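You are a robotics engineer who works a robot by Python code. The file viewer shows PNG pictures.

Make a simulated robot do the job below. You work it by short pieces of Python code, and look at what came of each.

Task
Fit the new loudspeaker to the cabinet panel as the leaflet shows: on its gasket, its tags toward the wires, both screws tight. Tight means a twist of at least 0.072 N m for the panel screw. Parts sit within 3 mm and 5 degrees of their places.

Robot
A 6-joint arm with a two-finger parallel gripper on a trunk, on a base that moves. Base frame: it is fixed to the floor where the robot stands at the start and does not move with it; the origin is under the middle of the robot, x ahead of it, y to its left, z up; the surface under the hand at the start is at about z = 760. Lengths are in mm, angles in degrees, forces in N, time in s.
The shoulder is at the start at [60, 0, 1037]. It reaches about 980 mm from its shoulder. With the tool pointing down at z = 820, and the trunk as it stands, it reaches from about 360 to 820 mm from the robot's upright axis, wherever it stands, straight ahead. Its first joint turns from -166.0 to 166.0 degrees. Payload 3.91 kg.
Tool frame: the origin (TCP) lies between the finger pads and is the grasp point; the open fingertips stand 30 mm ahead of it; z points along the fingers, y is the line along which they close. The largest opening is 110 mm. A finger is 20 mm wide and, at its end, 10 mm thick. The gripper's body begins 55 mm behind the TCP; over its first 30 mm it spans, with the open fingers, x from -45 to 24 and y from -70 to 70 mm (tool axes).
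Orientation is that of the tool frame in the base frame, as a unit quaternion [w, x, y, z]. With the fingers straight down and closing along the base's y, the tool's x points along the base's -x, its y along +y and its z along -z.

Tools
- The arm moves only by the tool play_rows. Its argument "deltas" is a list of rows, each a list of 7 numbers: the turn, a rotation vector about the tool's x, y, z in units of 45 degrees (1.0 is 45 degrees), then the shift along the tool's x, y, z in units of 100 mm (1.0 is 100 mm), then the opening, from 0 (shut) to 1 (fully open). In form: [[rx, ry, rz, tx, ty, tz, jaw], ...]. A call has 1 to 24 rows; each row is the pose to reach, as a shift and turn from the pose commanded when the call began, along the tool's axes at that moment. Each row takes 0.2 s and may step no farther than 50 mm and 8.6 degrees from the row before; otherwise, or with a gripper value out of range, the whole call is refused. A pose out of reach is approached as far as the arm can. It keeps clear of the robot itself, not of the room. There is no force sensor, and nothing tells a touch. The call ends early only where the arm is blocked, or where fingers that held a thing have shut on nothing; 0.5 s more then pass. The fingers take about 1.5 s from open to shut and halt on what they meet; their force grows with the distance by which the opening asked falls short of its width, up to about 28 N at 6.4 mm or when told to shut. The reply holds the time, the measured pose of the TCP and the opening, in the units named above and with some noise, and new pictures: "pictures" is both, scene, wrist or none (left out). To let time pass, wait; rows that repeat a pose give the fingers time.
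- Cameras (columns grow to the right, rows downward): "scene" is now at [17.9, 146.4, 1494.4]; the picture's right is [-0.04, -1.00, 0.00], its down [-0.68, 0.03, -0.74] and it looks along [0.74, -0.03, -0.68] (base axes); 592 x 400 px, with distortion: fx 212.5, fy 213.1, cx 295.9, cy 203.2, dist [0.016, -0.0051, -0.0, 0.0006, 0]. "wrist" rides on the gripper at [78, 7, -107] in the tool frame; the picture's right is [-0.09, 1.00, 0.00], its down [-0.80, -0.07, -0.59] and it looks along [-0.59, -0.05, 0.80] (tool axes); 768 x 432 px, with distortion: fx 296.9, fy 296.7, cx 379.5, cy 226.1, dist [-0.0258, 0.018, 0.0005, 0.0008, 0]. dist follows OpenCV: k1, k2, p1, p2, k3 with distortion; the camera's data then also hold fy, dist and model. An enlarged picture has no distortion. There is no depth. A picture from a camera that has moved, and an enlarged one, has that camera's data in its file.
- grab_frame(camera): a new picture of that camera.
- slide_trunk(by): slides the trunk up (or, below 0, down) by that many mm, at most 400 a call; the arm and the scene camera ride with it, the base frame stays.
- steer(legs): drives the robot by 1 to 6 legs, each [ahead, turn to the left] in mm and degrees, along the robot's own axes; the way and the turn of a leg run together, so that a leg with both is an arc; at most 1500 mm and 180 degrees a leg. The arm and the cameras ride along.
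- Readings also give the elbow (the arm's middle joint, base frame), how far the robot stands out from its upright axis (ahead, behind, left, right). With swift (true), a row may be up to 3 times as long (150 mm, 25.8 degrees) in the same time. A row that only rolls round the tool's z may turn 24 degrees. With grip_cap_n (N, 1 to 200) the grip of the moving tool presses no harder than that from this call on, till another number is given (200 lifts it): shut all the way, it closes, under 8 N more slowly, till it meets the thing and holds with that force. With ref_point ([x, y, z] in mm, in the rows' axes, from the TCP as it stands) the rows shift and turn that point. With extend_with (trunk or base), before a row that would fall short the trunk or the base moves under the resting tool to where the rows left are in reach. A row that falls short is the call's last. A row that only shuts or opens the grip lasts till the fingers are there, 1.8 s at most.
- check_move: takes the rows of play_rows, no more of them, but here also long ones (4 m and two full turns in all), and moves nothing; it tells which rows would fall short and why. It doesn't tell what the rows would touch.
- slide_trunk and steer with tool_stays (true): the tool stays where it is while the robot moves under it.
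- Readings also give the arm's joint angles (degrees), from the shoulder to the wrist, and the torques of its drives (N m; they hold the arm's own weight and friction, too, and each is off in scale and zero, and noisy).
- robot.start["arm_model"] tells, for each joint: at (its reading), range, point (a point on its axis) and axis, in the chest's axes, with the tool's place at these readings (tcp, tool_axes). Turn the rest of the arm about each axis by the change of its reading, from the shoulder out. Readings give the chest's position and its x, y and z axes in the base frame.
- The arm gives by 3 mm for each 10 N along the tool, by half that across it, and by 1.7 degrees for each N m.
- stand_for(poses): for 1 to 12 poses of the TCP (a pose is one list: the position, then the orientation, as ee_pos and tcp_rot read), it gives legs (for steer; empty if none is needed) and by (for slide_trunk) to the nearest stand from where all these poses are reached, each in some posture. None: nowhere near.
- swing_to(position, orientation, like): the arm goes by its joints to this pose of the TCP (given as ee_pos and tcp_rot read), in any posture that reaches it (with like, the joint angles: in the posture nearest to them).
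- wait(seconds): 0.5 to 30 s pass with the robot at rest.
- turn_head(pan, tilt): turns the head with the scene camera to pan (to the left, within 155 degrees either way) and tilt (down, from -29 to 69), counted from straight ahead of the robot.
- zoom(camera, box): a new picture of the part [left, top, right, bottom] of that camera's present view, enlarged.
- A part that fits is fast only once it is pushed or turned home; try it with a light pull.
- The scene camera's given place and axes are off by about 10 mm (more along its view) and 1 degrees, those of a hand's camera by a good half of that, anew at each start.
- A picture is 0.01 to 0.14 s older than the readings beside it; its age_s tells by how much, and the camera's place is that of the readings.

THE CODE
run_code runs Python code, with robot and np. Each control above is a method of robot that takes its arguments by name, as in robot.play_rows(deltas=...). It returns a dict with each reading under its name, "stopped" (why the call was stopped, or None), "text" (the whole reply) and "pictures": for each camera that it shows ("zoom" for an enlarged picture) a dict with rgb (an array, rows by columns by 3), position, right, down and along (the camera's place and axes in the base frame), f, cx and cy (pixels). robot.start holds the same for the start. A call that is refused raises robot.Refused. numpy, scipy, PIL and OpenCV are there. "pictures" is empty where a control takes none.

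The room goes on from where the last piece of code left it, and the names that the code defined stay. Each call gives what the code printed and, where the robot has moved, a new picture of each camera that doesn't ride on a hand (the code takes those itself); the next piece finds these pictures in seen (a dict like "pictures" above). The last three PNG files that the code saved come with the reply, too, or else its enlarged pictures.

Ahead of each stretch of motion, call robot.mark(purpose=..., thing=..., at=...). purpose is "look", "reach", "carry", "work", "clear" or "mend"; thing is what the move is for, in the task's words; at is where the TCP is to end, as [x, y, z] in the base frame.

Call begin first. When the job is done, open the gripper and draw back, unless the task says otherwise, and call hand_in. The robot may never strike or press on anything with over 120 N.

Request:
begin()

```text
The code runs in /workdir/runs/start0.
t: 0.0
ee_pos: [503.9, -69.3, 1017.7]
tcp_rot: [0.001, -0.001, 1.0, 0.0]
grip_width: 110.2
joint angles: [8.8, 13.7, 0.0, 113.6, 0.0, 52.6, -8.8]
joint torques: [1.43, -15.72, -1.03, -9.79, 0.17, -0.13, -0.26]
elbow: [190.2, -21.7, 1415.4]
trunk travel left (down, up): [-462.0, 148.0]
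robot x, y, heading: [-1.2, -0.5, 0.0]
stands out: [554.0, 260.0, 263.0, 263.0]
chest position: [0.1, -0.1, 1036.9]
chest axes: [[1.0, 0.0, -0.0001], [0.0, 1.0, 0.0], [0.0001, 0.0, 1.0]]
head pan, tilt: [-2.2, 42.6]
at 0 s; pictures: scene
```

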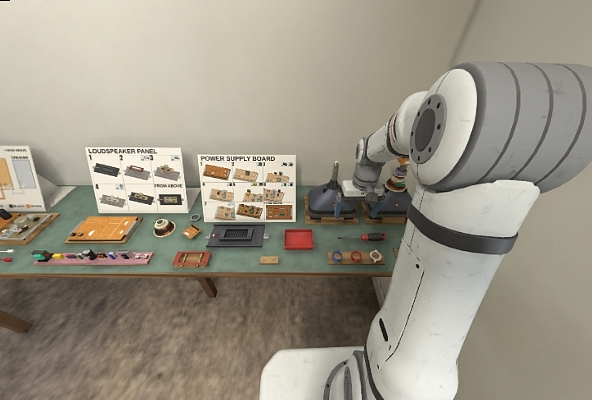

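```python
print(robot.start.keys())
print(robot.start['text'])
print(robot.start['arm_model'])
from PIL import Image
def save(p,name):
    Image.fromarray(np.asarray(p['rgb']).astype('uint8')).save(name)
z=robot.zoom(camera='scene',box=[80,140,195,220]); print(z['pictures']['zoom'].keys(), z['pictures']['zoom']['rgb'].shape); save(z['pictures']['zoom'],'a.png')
z=robot.zoom(camera='scene',box=[130,190,290,290]); save(z['pictures']['zoom'],'b.png')
z=robot.zoom(camera='scene',box=[270,170,430,290]); save(z['pictures']['zoom'],'c.png')
```

```text
dict_keys(['stopped', 'text', 't', 'ee_pos', 'tcp_rot', 'grip_width', 'joint angles', 'joint torques', 'elbow', 'trunk travel left (down, up)', 'robot x, y, heading', 'stands out', 'chest position', 'chest axes', 'head pan, tilt', 'pictures', 'arm_model'])
t: 0.0
ee_pos: [503.9, -69.3, 1017.7]
tcp_rot: [0.001, -0.001, 1.0, 0.0]
grip_width: 110.2
joint angles: [8.8, 13.7, 0.0, 113.6, 0.0, 52.6, -8.8]
joint torques: [1.43, -15.72, -1.03, -9.79, 0.17, -0.13, -0.26]
elbow: [190.2, -21.7, 1415.4]
trunk travel left (down, up): [-462.0, 148.0]
robot x, y, heading: [-1.2, -0.5, 0.0]
stands out: [554.0, 260.0, 263.0, 263.0]
chest position: [0.1, -0.1, 1036.9]
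chest axes: [[1.0, 0.0, -0.0001], [0.0, 1.0, 0.0], [0.0001, 0.0, 1.0]]
head pan, tilt: [-2.2, 42.6]
{'at': [8.84, 13.75, 0.0, 113.62, 0.0, 52.63, -8.83], 'range': [[-164.0, 164.0], [-84.0, 118.0], [0.0, 0.0], [2.0, 147.0], [-164.0, 164.0], [-115.0, 115.0], [-172.0, 172.0]], 'point': [[59.9, 0.0, -159.8], [59.9, 0.0, 0.2], [88.0, -4.4, 116.7], [190.0, -20.3, 379.7], [305.7, -38.2, 337.9], [503.3, -68.9, 185.3], [503.3, -68.9, 115.3]], 'axis': [[0.0001, 0.0, -1.0], [0.1536, 0.9881, 0.0], [0.0, 0.0, 0.0], [0.1536, 0.9881, 0.0], [0.7854, -0.1221, -0.6068], [0.1536, 0.9881, 0.0], [0.0001, 0.0, -1.0]], 'slides': [False, False, False, False, False, False, False], 'tcp': [503.3, -68.9, -19.7], 'tool_axes': [[-1.0, 0.0, -0.0001], [0.0, 1.0, 0.0], [0.0001, 0.0, -1.0]]}
dict_keys(['position', 'right', 'down', 'along', 'f', 'cx', 'cy', 'age_s', 'rgb']) (399, 592, 3)
at 0 s; pictures: a.png, b.png, c.png
```

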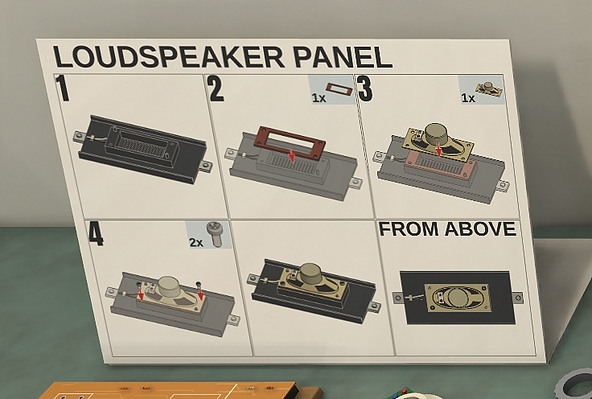

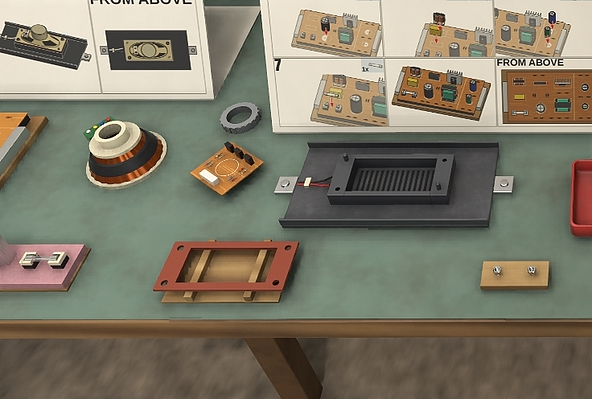

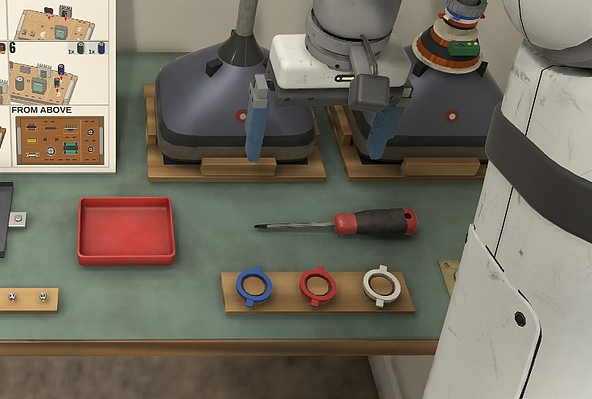

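```python
def zm(box,name,cam='scene',up=1):
    z=robot.zoom(camera=cam,box=box)['pictures']['zoom']
    im=Image.fromarray(np.asarray(z['rgb']).astype('uint8'))
    if up!=1: im=im.resize((int(im.width*up),int(im.height*up)),Image.LANCZOS)
    im.save(name); return z
zm([86,150,146,190],'a.png',up=2);zm([130,150,190,190],'b.png',up=2);zm([90,178,150,218],'c.png',up=2)
```

```text
at 0 s; pictures: a.png, b.png, c.png
```

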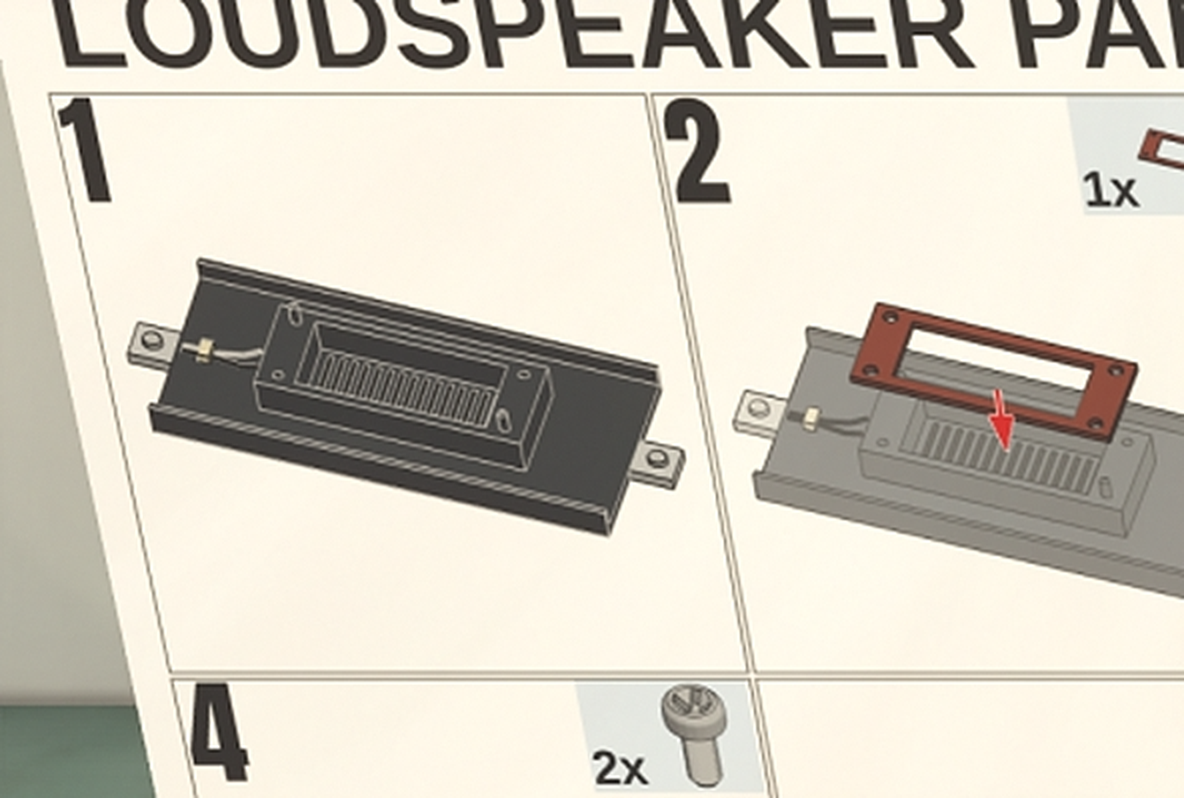

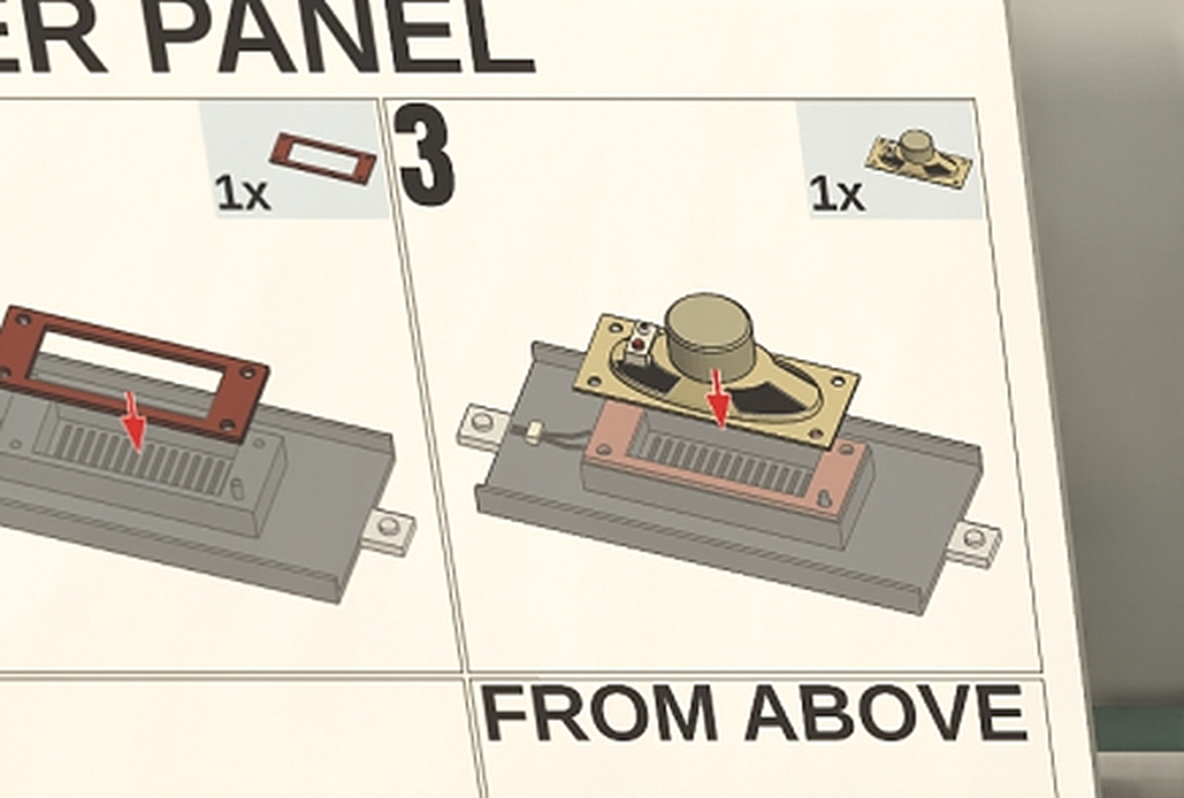

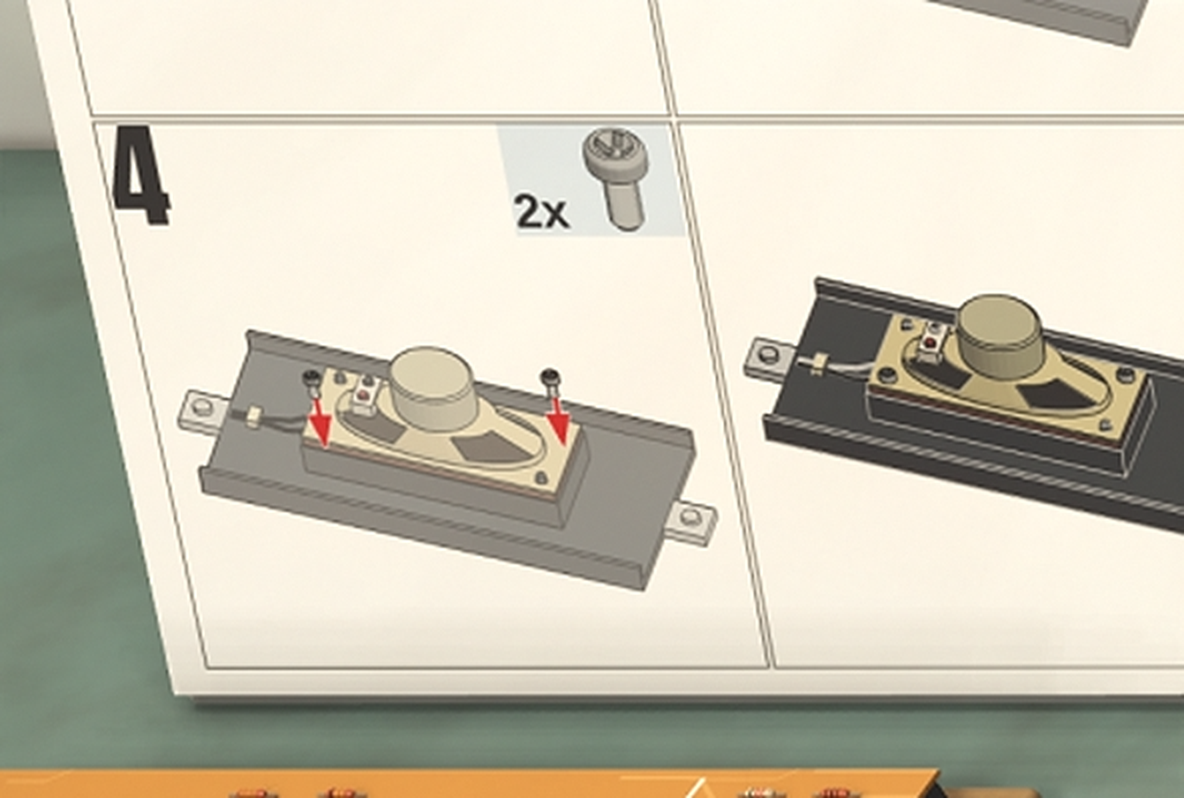

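```python
zm([145,182,195,214],'a.png',up=2);zm([200,215,275,255],'b.png',up=2)
w=robot.grab_frame(camera='wrist'); save(w['pictures']['wrist'],'c.png'); print({k:v for k,v in w['pictures']['wrist'].items() if k!='rgb'}); print(w['text'])
```

```text
{'position': array([ 425.1,  -62.4, 1123.4]), 'right': array([0.085 , 0.9964, 0.001 ]), 'down': array([ 0.801 , -0.069 ,  0.5946]), 'along': array([ 0.5926, -0.0498, -0.804 ]), 'f': 296.9, 'cx': 379.5, 'cy': 226.1, 'fy': 296.7, 'dist': array([-0.0258,  0.018 ,  0.0005,  0.0008,  0.    ]), 'model': 'radial', 'age_s': 0.109}
taken
at 0 s; pictures: a.png, b.png, c.png
```

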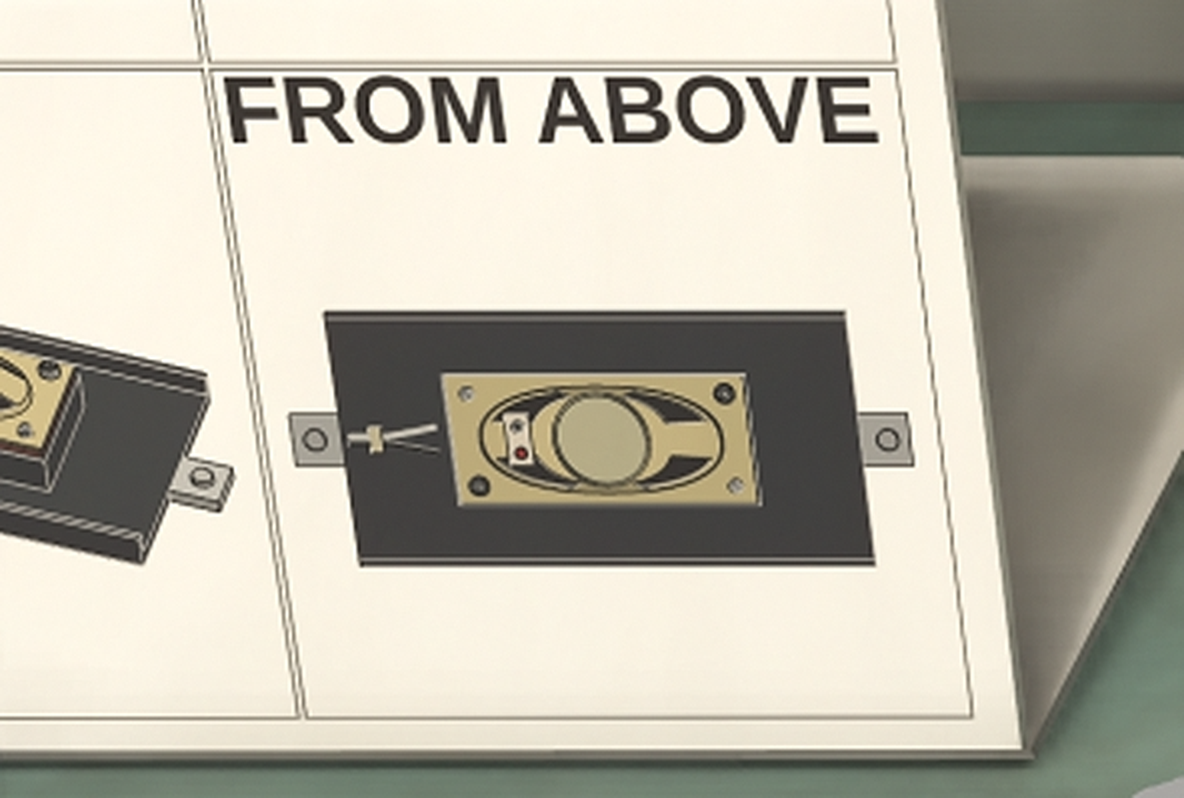

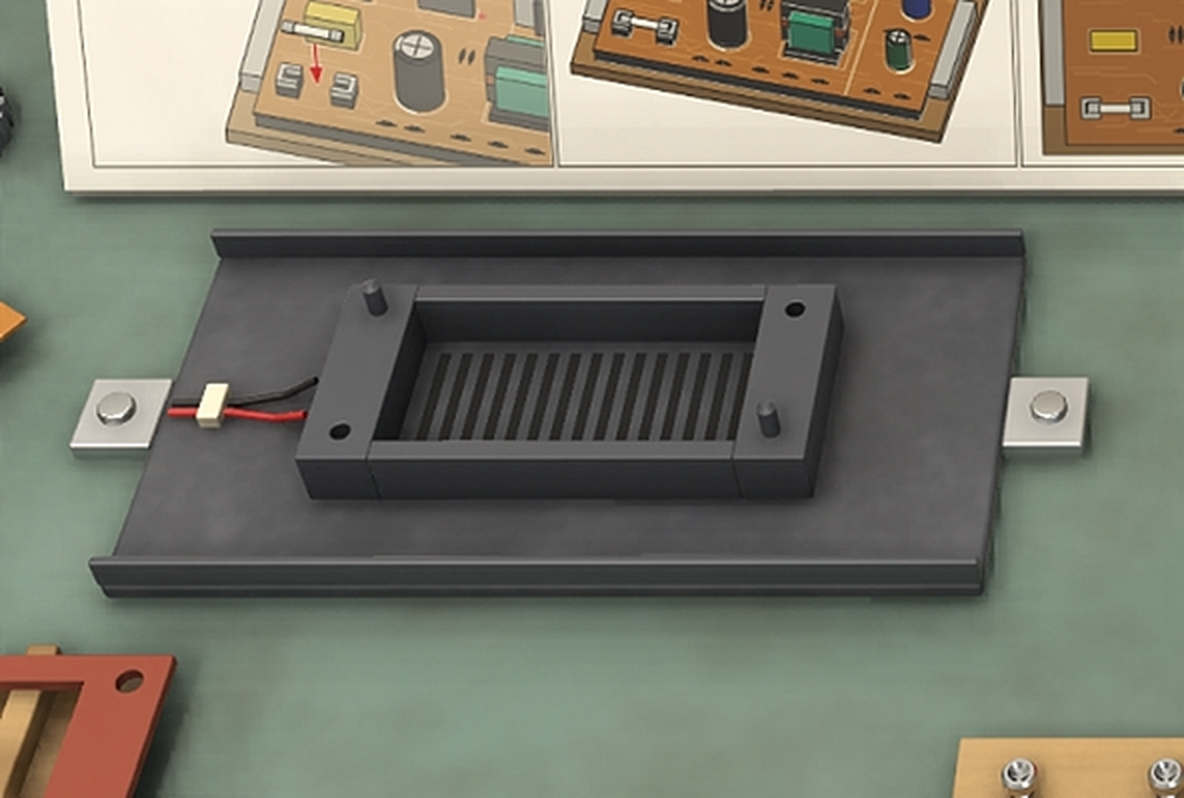

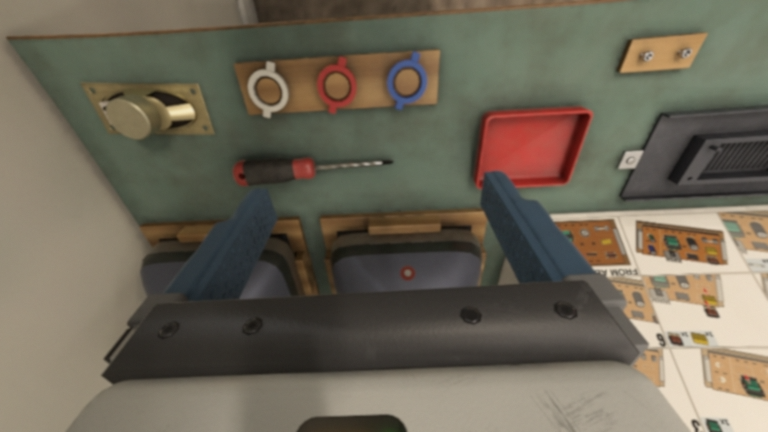

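```python
import cv2
from scipy.spatial.transform import Rotation as Rot
def ray(p,u,v):
    if 'dist' in p and p['dist'] is not None:
        K=np.array([[p['f'],0,p['cx']],[0,p.get('fy',p['f']),p['cy']],[0,0,1]])
        x,y=cv2.undistortPoints(np.array([[[u,v]]],float),K,np.array(p['dist'],float))[0,0]
    else:
        x=(u-p['cx'])/p['f'];y=(v-p['cy'])/p.get('fy',p['f'])
    d=np.array(p['along'])+x*np.array(p['right'])+y*np.array(p['down'])
    return np.array(p['position'],float),d/np.linalg.norm(d)
def onz(p,u,v,z):
    o,d=ray(p,u,v);return o+d*(z-o[2])/d[2]
def proj(p,X):
    q=np.array(X,float)-np.array(p['position']);c=np.array([q@p['right'],q@p['down'],q@p['along']])
    if 'dist' in p and p['dist'] is not None:
        K=np.array([[p['f'],0,p['cx']],[0,p.get('fy',p['f']),p['cy']],[0,0,1]])
        return cv2.projectPoints(c.reshape(1,3),np.zeros(3),np.zeros(3),K,np.array(p['dist'],float))[0][0,0]
    return np.array([p['cx']+p['f']*c[0]/c[2],p['cy']+p['f']*c[1]/c[2]])
def tri(rays):
    A=np.zeros((3,3));b=np.zeros(3)
    for o,d in rays:
        M=np.eye(3)-np.outer(d,d);A+=M;b+=M@o
    X=np.linalg.solve(A,b)
    return X,[round(float(np.linalg.norm(np.cross(X-o,d))),2) for o,d in rays]
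np.set_printoptions(precision=2,suppress=True)
W0spk=zm([70,60,230,160],'a.png','wrist',1.5);W0drv=zm([220,120,410,215],'b.png','wrist',1.5);W0scr=zm([600,15,728,87],'c.png','wrist',1.5)
print({k:v for k,v in W0scr.items() if k!='rgb'},W0scr['rgb'].shape)
```

```text
{'position': array([ 425.1,  -62.4, 1123.4]), 'right': array([0.09, 1.  , 0.  ]), 'down': array([ 0.8 , -0.07,  0.59]), 'along': array([ 0.59, -0.05, -0.8 ]), 'f': 1743.7, 'cx': -1283.9, 'cy': 1249.6, 'age_s': 0.109} (435, 768, 3)
at 0 s; pictures: a.png, b.png, c.png
```

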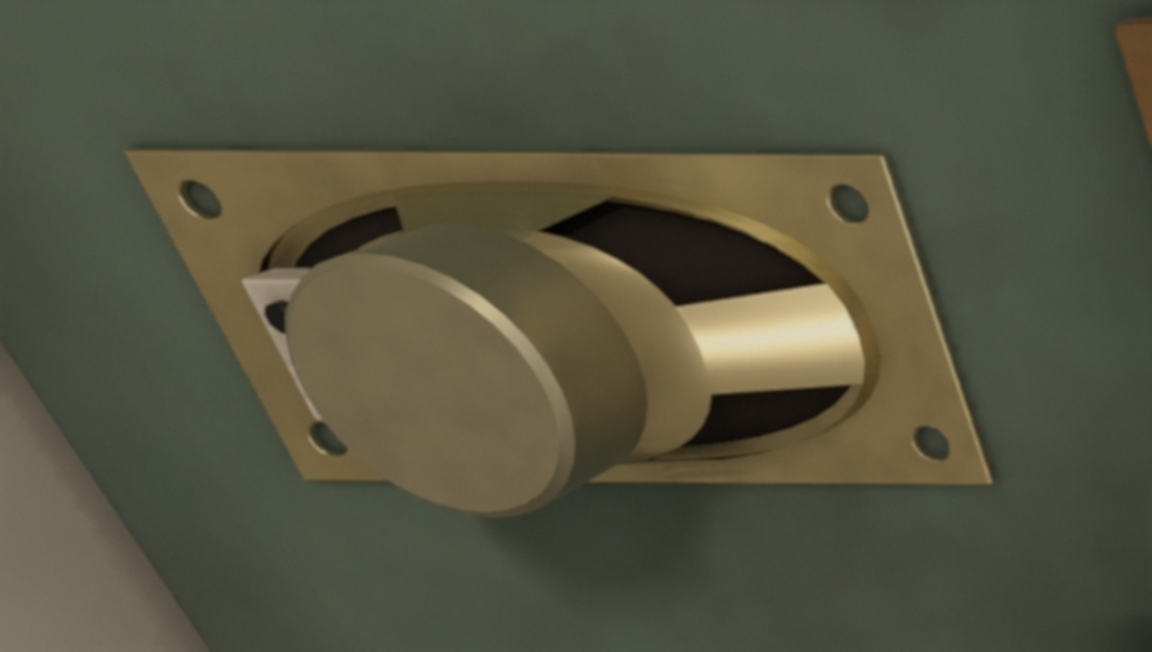

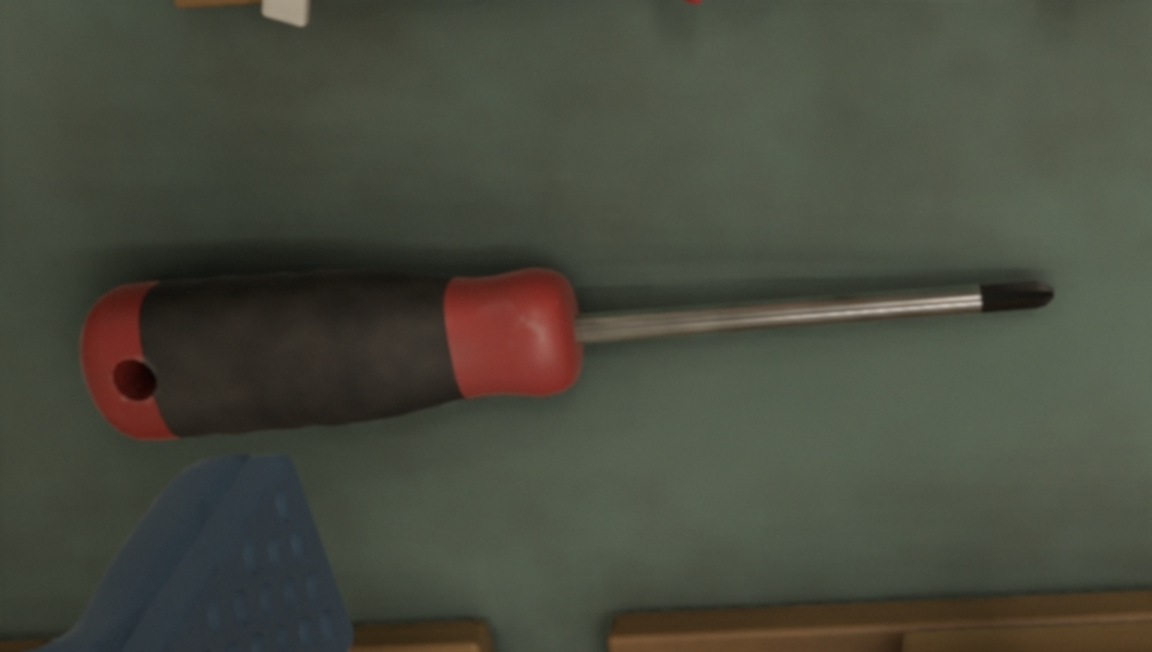

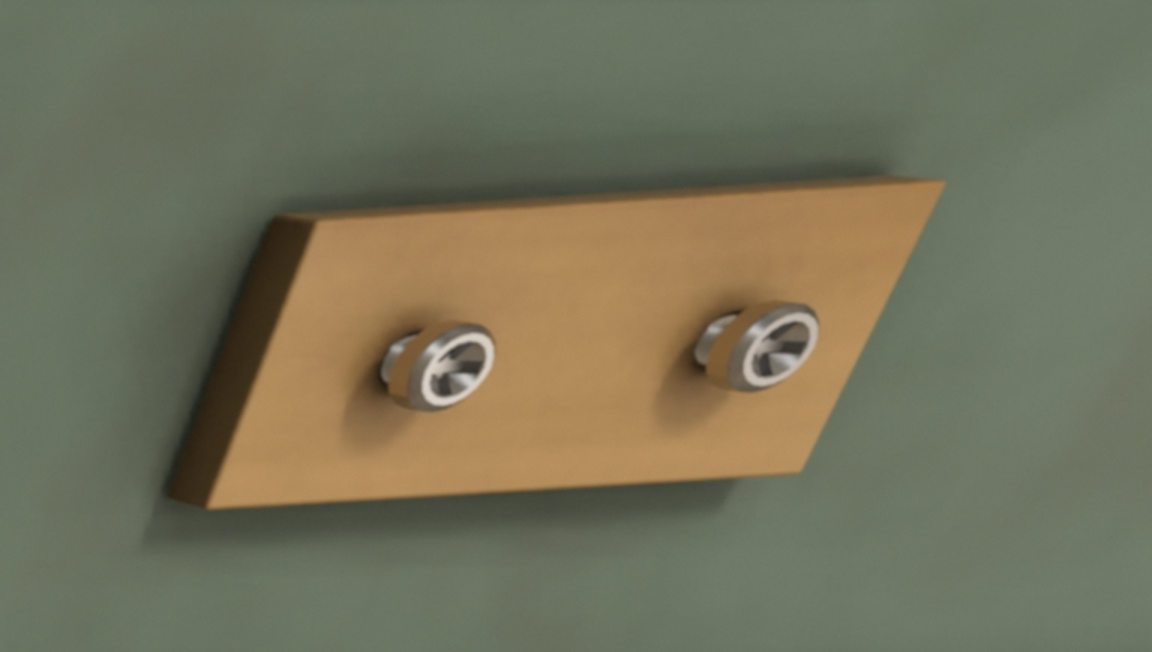

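```python
S0gas=zm([165,243,220,278],'a.png',up=2);S0scr=zm([252,249,288,271],'b.png',up=2);S0drv=zm([330,220,400,268],'c.png',up=2)
for p in (S0gas,S0scr,S0drv):print({k:v for k,v in p.items() if k!='rgb'},p['rgb'].shape)
```

```text
{'position': array([  17.9,  146.4, 1494.4]), 'right': array([-0.04, -1.  ,  0.  ]), 'down': array([-0.68,  0.03, -0.74]), 'along': array([ 0.74, -0.03, -0.68]), 'f': 2300.7, 'cx': 1411.2, 'cy': -416.8, 'age_s': 0.119} (399, 592, 3)
{'position': array([  17.9,  146.4, 1494.4]), 'right': array([-0.04, -1.  ,  0.  ]), 'down': array([-0.68,  0.03, -0.74]), 'along': array([ 0.74, -0.03, -0.68]), 'f': 3361.0, 'cx': 705.2, 'cy': -695.7, 'age_s': 0.119} (399, 592, 3)
{'position': array([  17.9,  146.4, 1494.4]), 'right': array([-0.04, -1.  ,  0.  ]), 'down': array([-0.68,  0.03, -0.74]), 'along': array([ 0.74, -0.03, -0.68]), 'f': 1771.9, 'cx': -278.1, 'cy': -139.2, 'age_s': 0.119} (399, 592, 3)
at 0 s; pictures: a.png, b.png, c.png
```

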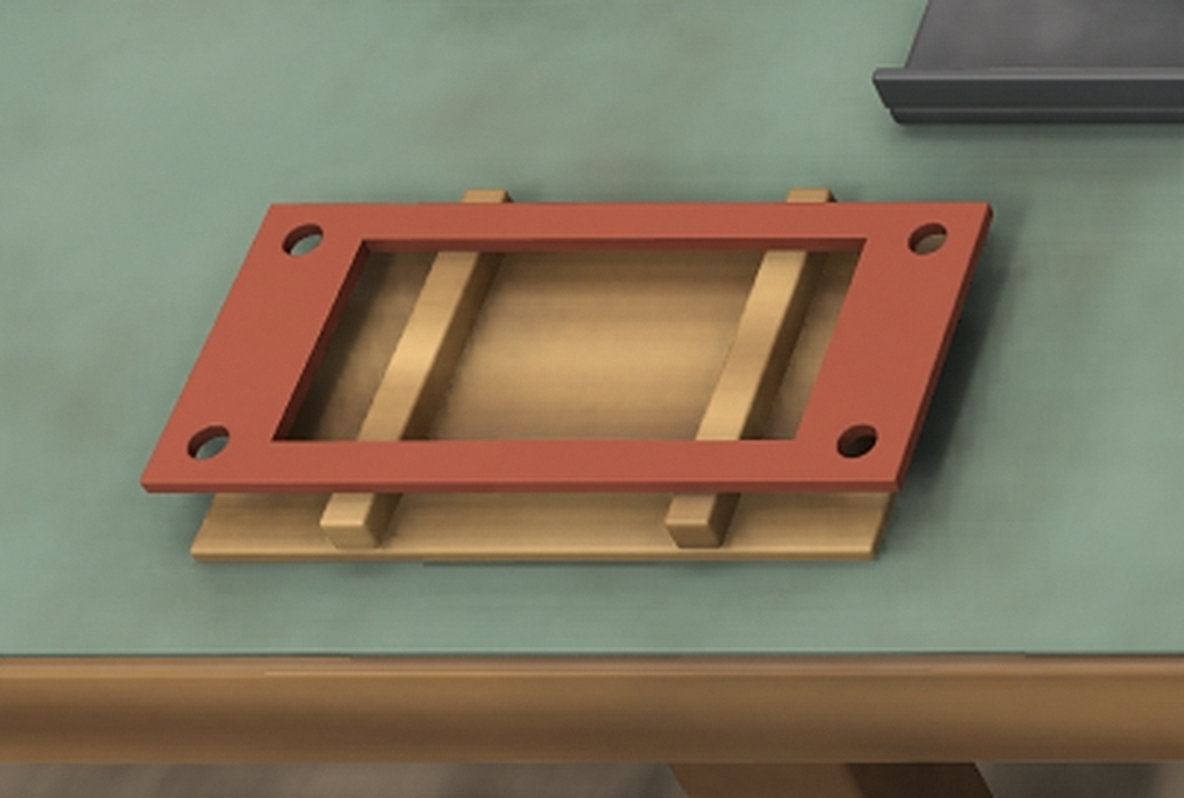

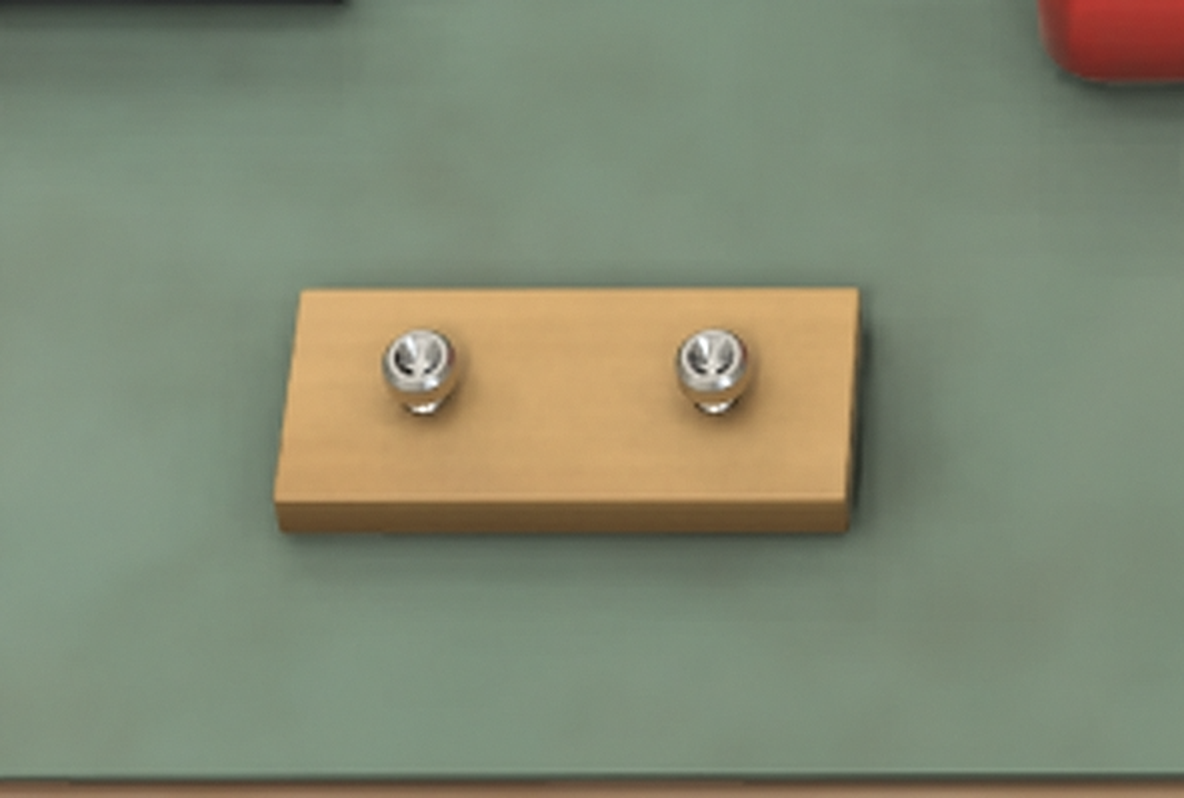

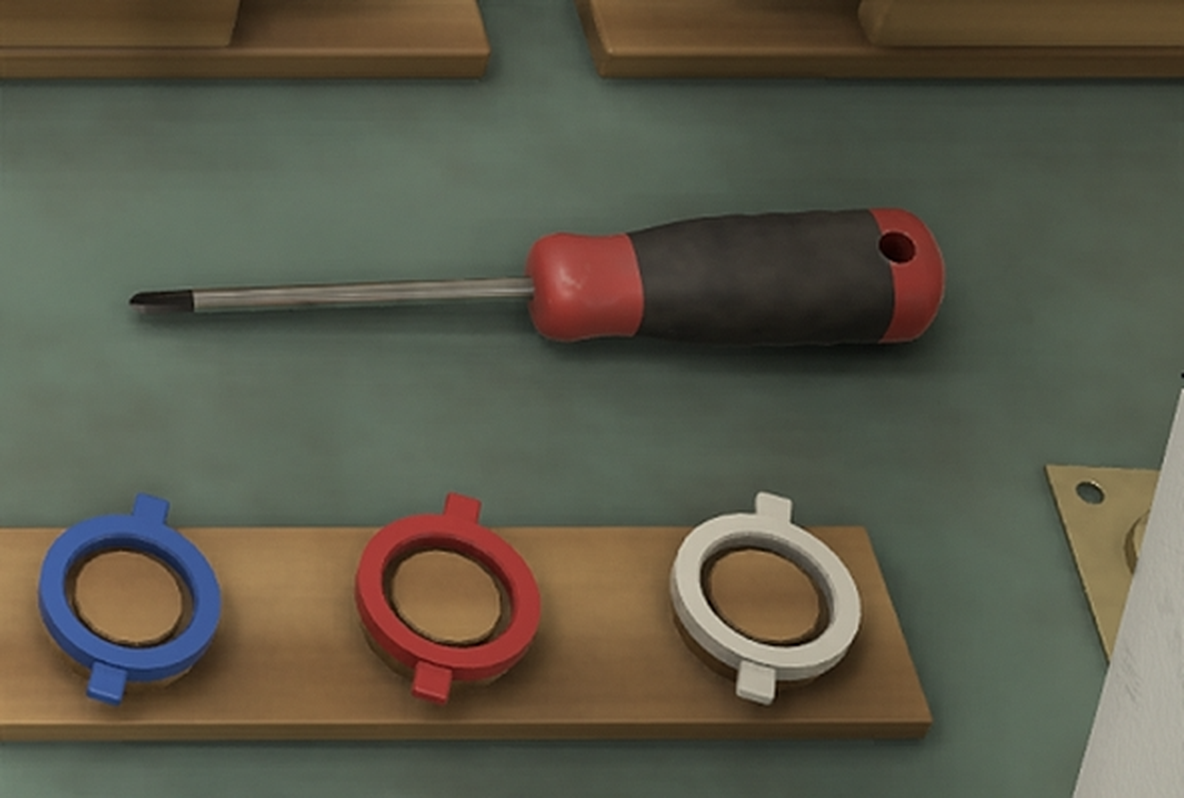

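```python
S0pan=zm([213,222,261,252],'a.png',up=2);W0pan=zm([610,100,768,205],'b.png','wrist',1.5)
for p in (S0pan,W0pan):print({k:v for k,v in p.items() if k!='rgb'},p['rgb'].shape)
```

```text
{'position': array([  17.9,  146.4, 1494.4]), 'right': array([-0.04, -1.  ,  0.  ]), 'down': array([-0.68,  0.03, -0.74]), 'along': array([ 0.74, -0.03, -0.68]), 'f': 2629.3, 'cx': 1023.8, 'cy': -217.4, 'age_s': 0.119} (399, 592, 3)
{'position': array([ 425.1,  -62.4, 1123.4]), 'right': array([0.09, 1.  , 0.  ]), 'down': array([ 0.8 , -0.07,  0.59]), 'along': array([ 0.59, -0.05, -0.8 ]), 'f': 1215.9, 'cx': -878.7, 'cy': 521.7, 'age_s': 0.109} (435, 768, 3)
at 0 s; pictures: a.png, b.png
```

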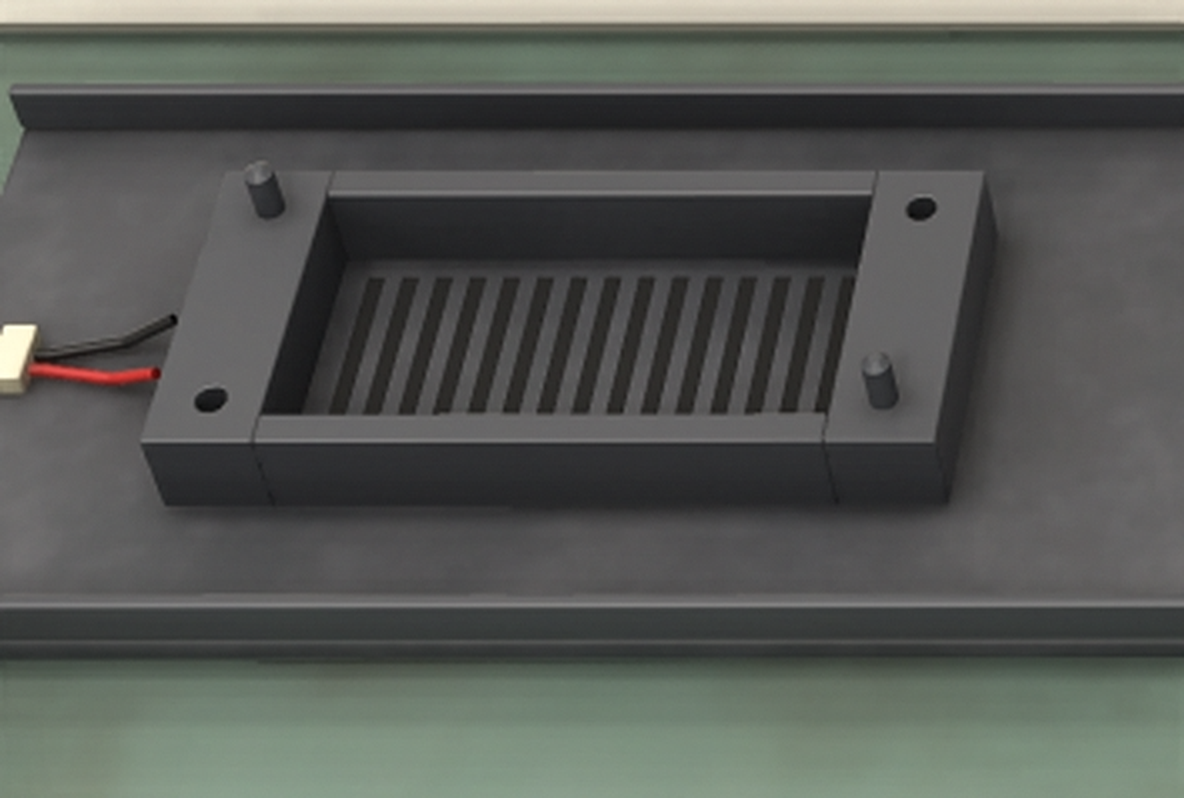

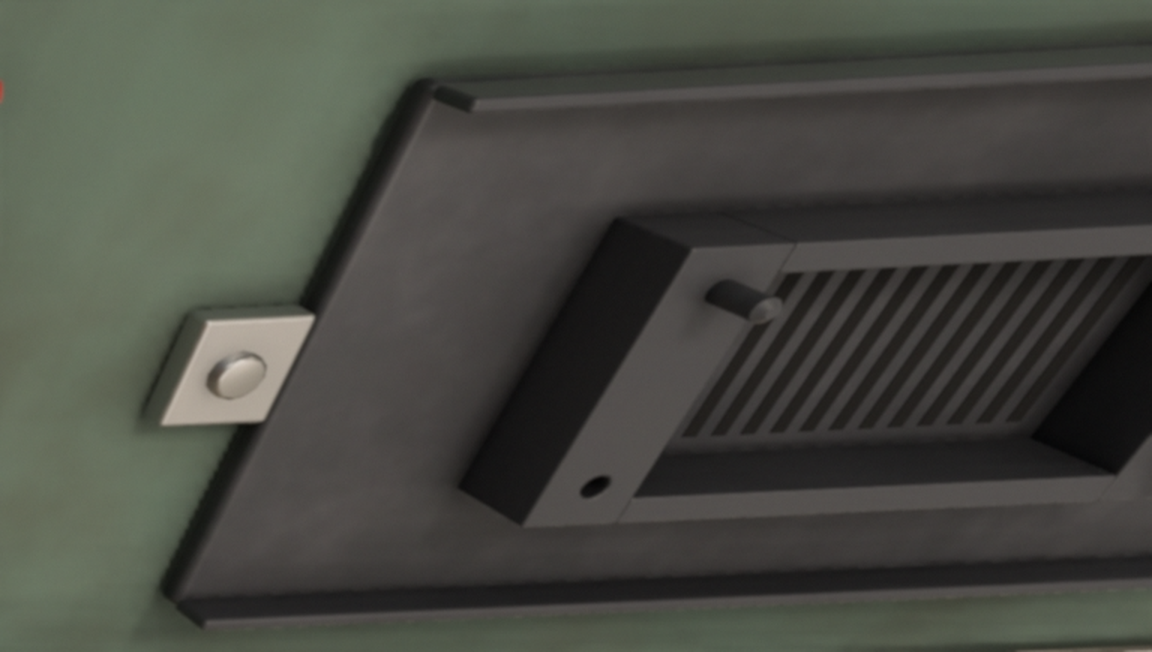

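```python
def R_(p,u,v,up): return ray(p,(u+.5)/up-.5,(v+.5)/up-.5)
def Z_(p,u,v,up,z): return onz(p,(u+.5)/up-.5,(v+.5)/up-.5,z)
pairs={
'scrL':((S0scr,418,354),(W0scr,779,346)),
'scrR':((S0scr,712,354),(W0scr,458,368)),
'blkFL':((S0scr,301,291),(W0scr,802,470)),
'blkFR':((S0scr,859,289),(W0scr,208,509)),
'blkNL':((S0scr,274,499),(W0scr,946,181)),
'blkNR':((S0scr,846,498),(W0scr,317,221)),
'holeFR':((S0pan,921,208),(W0pan,595,486)),
'pinNRtop':((S0pan,876,361),(W0pan,768,311)),
'boxNR':((S0pan,934,441),(W0pan,692,249)),
'boxFR':((S0pan,983,171),(W0pan,523,526)),
'boxNRb':((S0pan,948,502),(W0pan,618,217)),
'tip':((S0drv,129,302),(W0drv,1054,293)),
'hanghole':((S0drv,897,247),(W0drv,135,380)),
'spkFL':((S0drv,1045,464),(W0spk,992,483)),
'spkFLh':((S0drv,1090,491),(W0spk,930,442)),
}
for k,(a,b) in pairs.items(): print(k,*tri([R_(*a,2),R_(*b,1.5)]))
for z in (775,785):
  print('gasket',z,[Z_(S0gas,u,v,2,z) for u,v in [(272,205),(989,203),(897,483),(141,484)]])
print('box',[Z_(S0pan,u,v,2,782) for u,v in [(227,172),(983,171),(934,441),(142,441),(211,399),(921,208)]])
print('spk',[Z_(W0spk,u,v,1.5,762) for u,v in [(126,150),(883,155),(992,483),(305,478),(200,199),(848,203),(930,442)]])
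```

```text
scrL [490.38 251.98 768.91] [0.19, 0.19]
scrR [489.49 215.59 768.37] [0.34, 0.34]
blkFL [505.81 268.78 760.76] [0.49, 0.49]
blkFR [504.29 198.25 759.47] [0.54, 0.54]
blkNL [475.85 269.58 760.81] [0.38, 0.38]
blkNR [473.96 199.07 759.56] [0.29, 0.29]
holeFR [636.06 323.45 777.84] [0.73, 0.73]
pinNRtop [593.17 324.51 788.47] [0.84, 0.84]
boxNR [584.33 315.23 777.39] [0.79, 0.79]
boxFR [644.8  313.52 777.47] [0.84, 0.84]
boxNRb [584.06 315.16 760.58] [0.64, 0.64]
tip [595.19 -56.89 747.83] [0.36, 0.36]
hanghole [ 584.66 -252.77  776.14] [2.42, 2.42]
spkFL [ 535.5  -281.43  749.3 ] [2.53, 2.53]
spkFLh [ 526.22 -289.08  750.66] [2.66, 2.66]
gasket 775 [array([532.97, 600.06, 775.  ]), array([528.34, 467.32, 775.  ]), array([469.84, 468.6 , 775.  ]), array([474.72, 601.59, 775.  ])]
gasket 785 [array([525.81, 593.75, 785.  ]), array([521.24, 462.86, 785.  ]), array([463.56, 464.13, 785.  ]), array([468.37, 595.26, 785.  ])]
box [array([644.64, 446.45, 782.  ]), array([639.74, 312.17, 782.  ]), array([579.73, 313.82, 782.  ]), array([584.85, 447.89, 782.  ]), array([593.45, 438.17, 782.  ]), array([631.54, 322.16, 782.  ])]
spk [array([ 463.31, -401.47,  762.  ]), array([ 475.2 , -271.68,  762.  ]), array([ 532.25, -276.84,  762.  ]), array([ 520.16, -406.69,  762.  ]), array([ 471.82, -393.95,  762.  ]), array([ 482.11, -281.27,  762.  ]), array([ 523.7 , -285.21,  762.  ])]
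at 0 s; pictures: none, as the robot has not moved
```

```python
W0fl=zm([170,175,310,305],'a.png','wrist',1.5);W0fr=zm([460,160,600,290],'b.png','wrist',1.5)
S0g=zm([325,160,405,222],'c.png',up=2)
r=robot.zoom(camera='wrist',box=[170,175,310,305]);print(r.keys(),r['text'])
np.set_printoptions(precision=4,suppress=True);print({k:v for k,v in r['pictures']['zoom'].items() if k!='rgb'});np.set_printoptions(precision=2,suppress=True)
```

```text
dict_keys(['stopped', 'text', '3.31 times; it has an f, cx and cy of its own', 'pictures']) 3.31 times; it has an f, cx and cy of its own
{'position': array([ 425.1,  -62.4, 1123.4]), 'right': array([0.085 , 0.9964, 0.001 ]), 'down': array([ 0.801 , -0.069 ,  0.5946]), 'along': array([ 0.5926, -0.0498, -0.804 ]), 'f': 983.6, 'cx': 850.1, 'cy': 171.2, 'age_s': 0.109}
at 0 s; pictures: a.png, b.png, c.png
```

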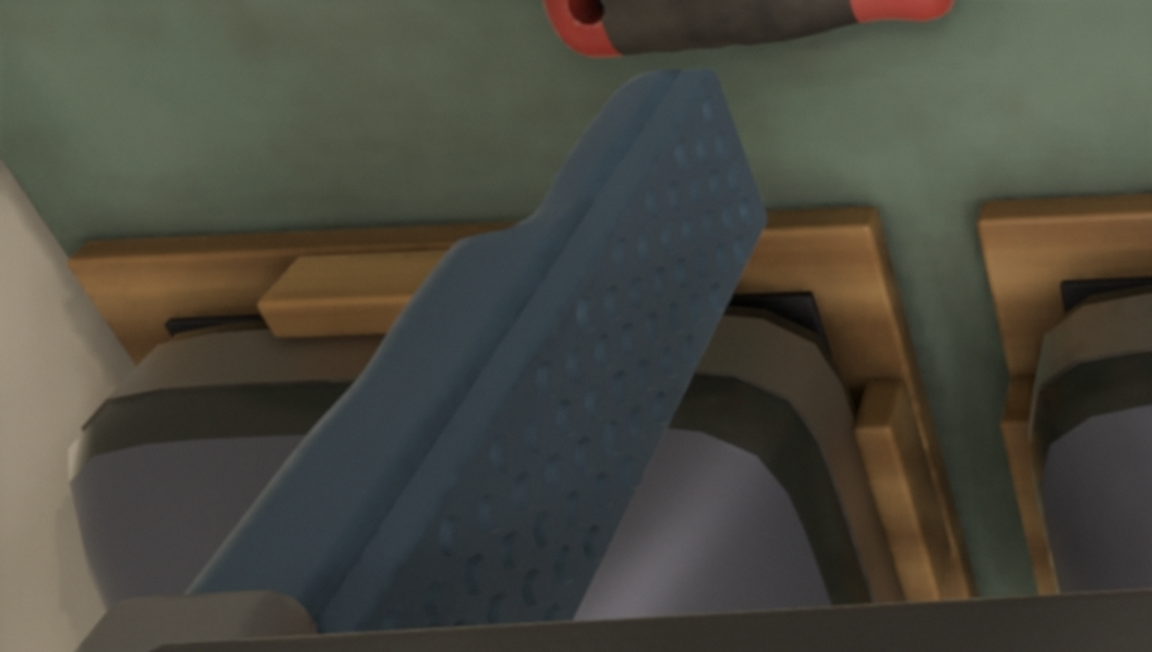

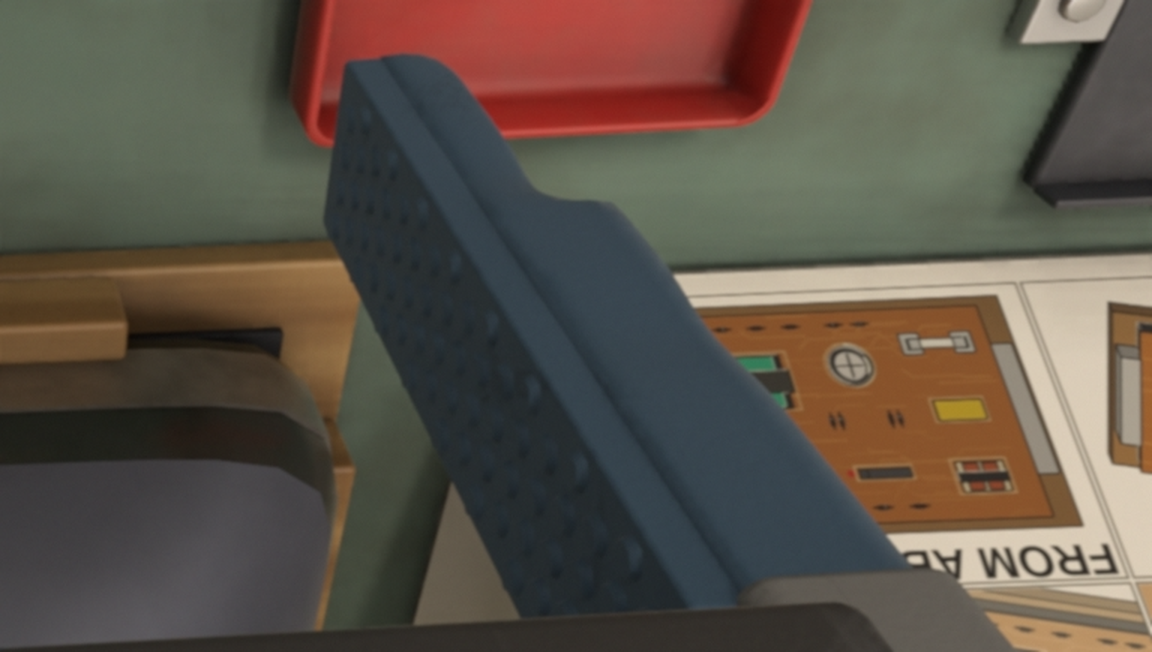

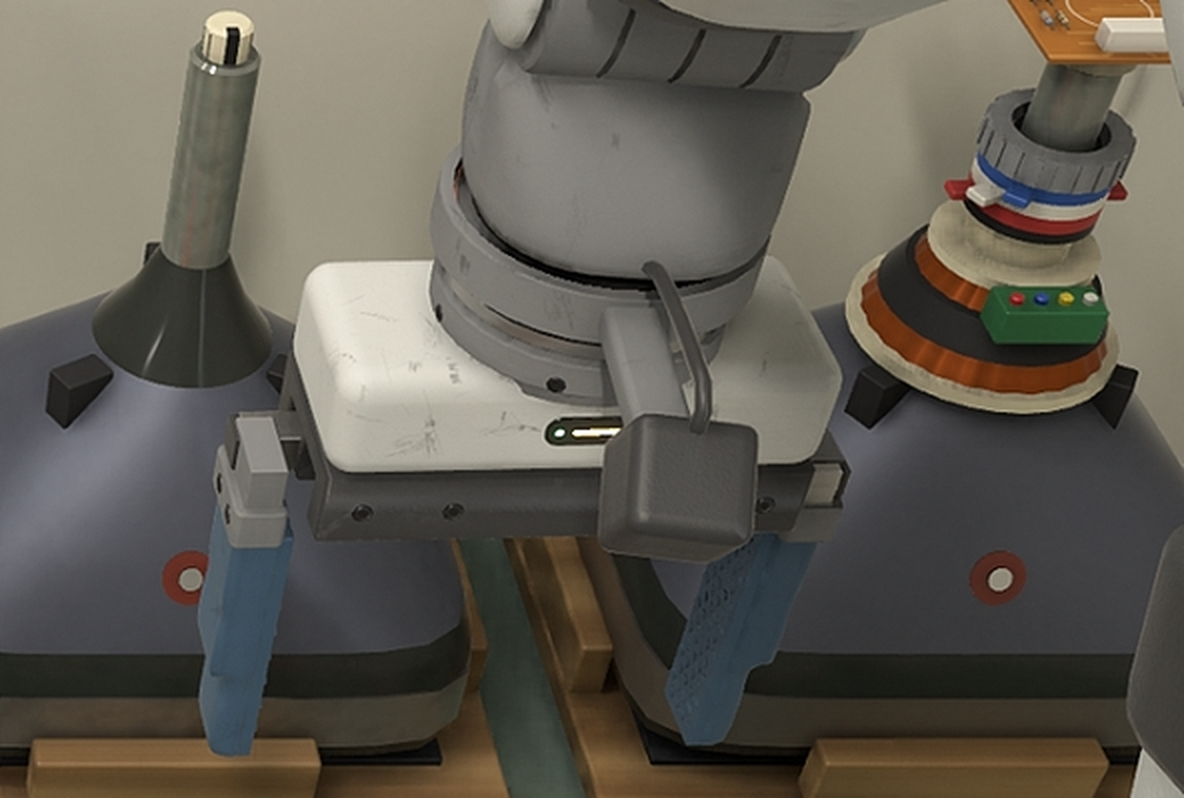

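```python
def qR(q): return Rot.from_quat([q[1],q[2],q[3],q[0]]).as_matrix()
R0=np.diag([-1.,1,-1])
def Rz(a): return Rot.from_euler('z',a,degrees=True).as_matrix()
def Rx(a): return Rot.from_euler('x',a,degrees=True).as_matrix()
def Ry(a): return Rot.from_euler('y',a,degrees=True).as_matrix()
def down(psi): return Rz(psi)@R0
P0=np.array([503.4,-69.0,1017.2])
for p,u,v in [(W0fl,713,68),(W0fl,769,222),(W0fr,346,61),(W0fr,323,226)]:
    print(R0.T@(Z_(p,u,v,1.5,P0[2]-30)-P0))
print(robot.start['ee_pos'],robot.start['tcp_rot'],robot.start['joint angles'])
print('cam in tool', qR(robot.start['tcp_rot']).T@(W0fl['position']-np.array(robot.start['ee_pos'])), R0.T@(W0fl['position']-P0))
cmd={'p':P0.copy(),'R':R0.copy(),'j':1.0}
def rows_for(poses):
    out=[]
    for p,R,j in poses:
        rv=Rot.from_matrix(cmd['R'].T@R).as_rotvec(degrees=True)/45
        t=cmd['R'].T@(np.array(p,float)-cmd['p'])/100
        out.append([float(x) for x in (*rv,*t,j)])
    return out
for p,psi in [([500,535,805],88),([612,380,812],88),([498,-339,815],-85),([593,438,960],0)]:
    print(robot.check_move(deltas=rows_for([(p,down(psi),1)]))['text'])
S=robot.start['pictures']['scene']; W=w['pictures']['wrist']
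print('leaflet base',onz(S,204,222,760),onz(S,296,222,760))
o,d=ray(S,296,154);print([o+d*(x-o[0])/d[0] for x in (720,760,800,850,900)])
o,d=ray(S,198,154);print([o+d*(x-o[0])/d[0] for x in (720,760,800,850,900)])
print('crt',onz(S,311,222,760),onz(S,358,222,760),onz(S,405,222,760),'table corner',onz(W,10,38,760),onz(W,140,222,760))
```

```text
[  7.53 -58.48  30.  ]
[-12.29 -58.32  30.  ]
[ 7.36 53.71 30.  ]
[-12.37  53.66  30.  ]
[503.9, -69.3, 1017.7] [0.001, -0.001, 1.0, 0.0] [8.8, 13.7, 0.0, 113.6, 0.0, 52.6, -8.8]
cam in tool [  78.57    7.06 -105.86] [  78.3    6.6 -106.2]
every row is in reach
every row is in reach
every row is in reach
every row is in reach
leaflet base [702.98 547.7  760.  ] [686.38 120.39 760.  ]
[array([ 720.  ,  119.21, 1094.65]), array([ 760.  ,  117.66, 1071.88]), array([ 800.  ,  116.12, 1049.1 ]), array([ 850.  ,  114.18, 1020.64]), array([900.  , 112.24, 992.17])]
[array([ 720.  ,  474.83, 1101.89]), array([ 760.  ,  493.54, 1079.53]), array([ 800.  ,  512.25, 1057.16]), array([ 850.  ,  535.64, 1029.21]), array([ 900.  ,  559.03, 1001.26])]
crt [683.73  50.61 760.  ] [ 675.56 -167.62  760.  ] [ 667.59 -384.63  760.  ] table corner [ 420.88 -442.41  760.  ] [ 653.78 -447.4   760.  ]
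at 0 s; pictures: scene
```

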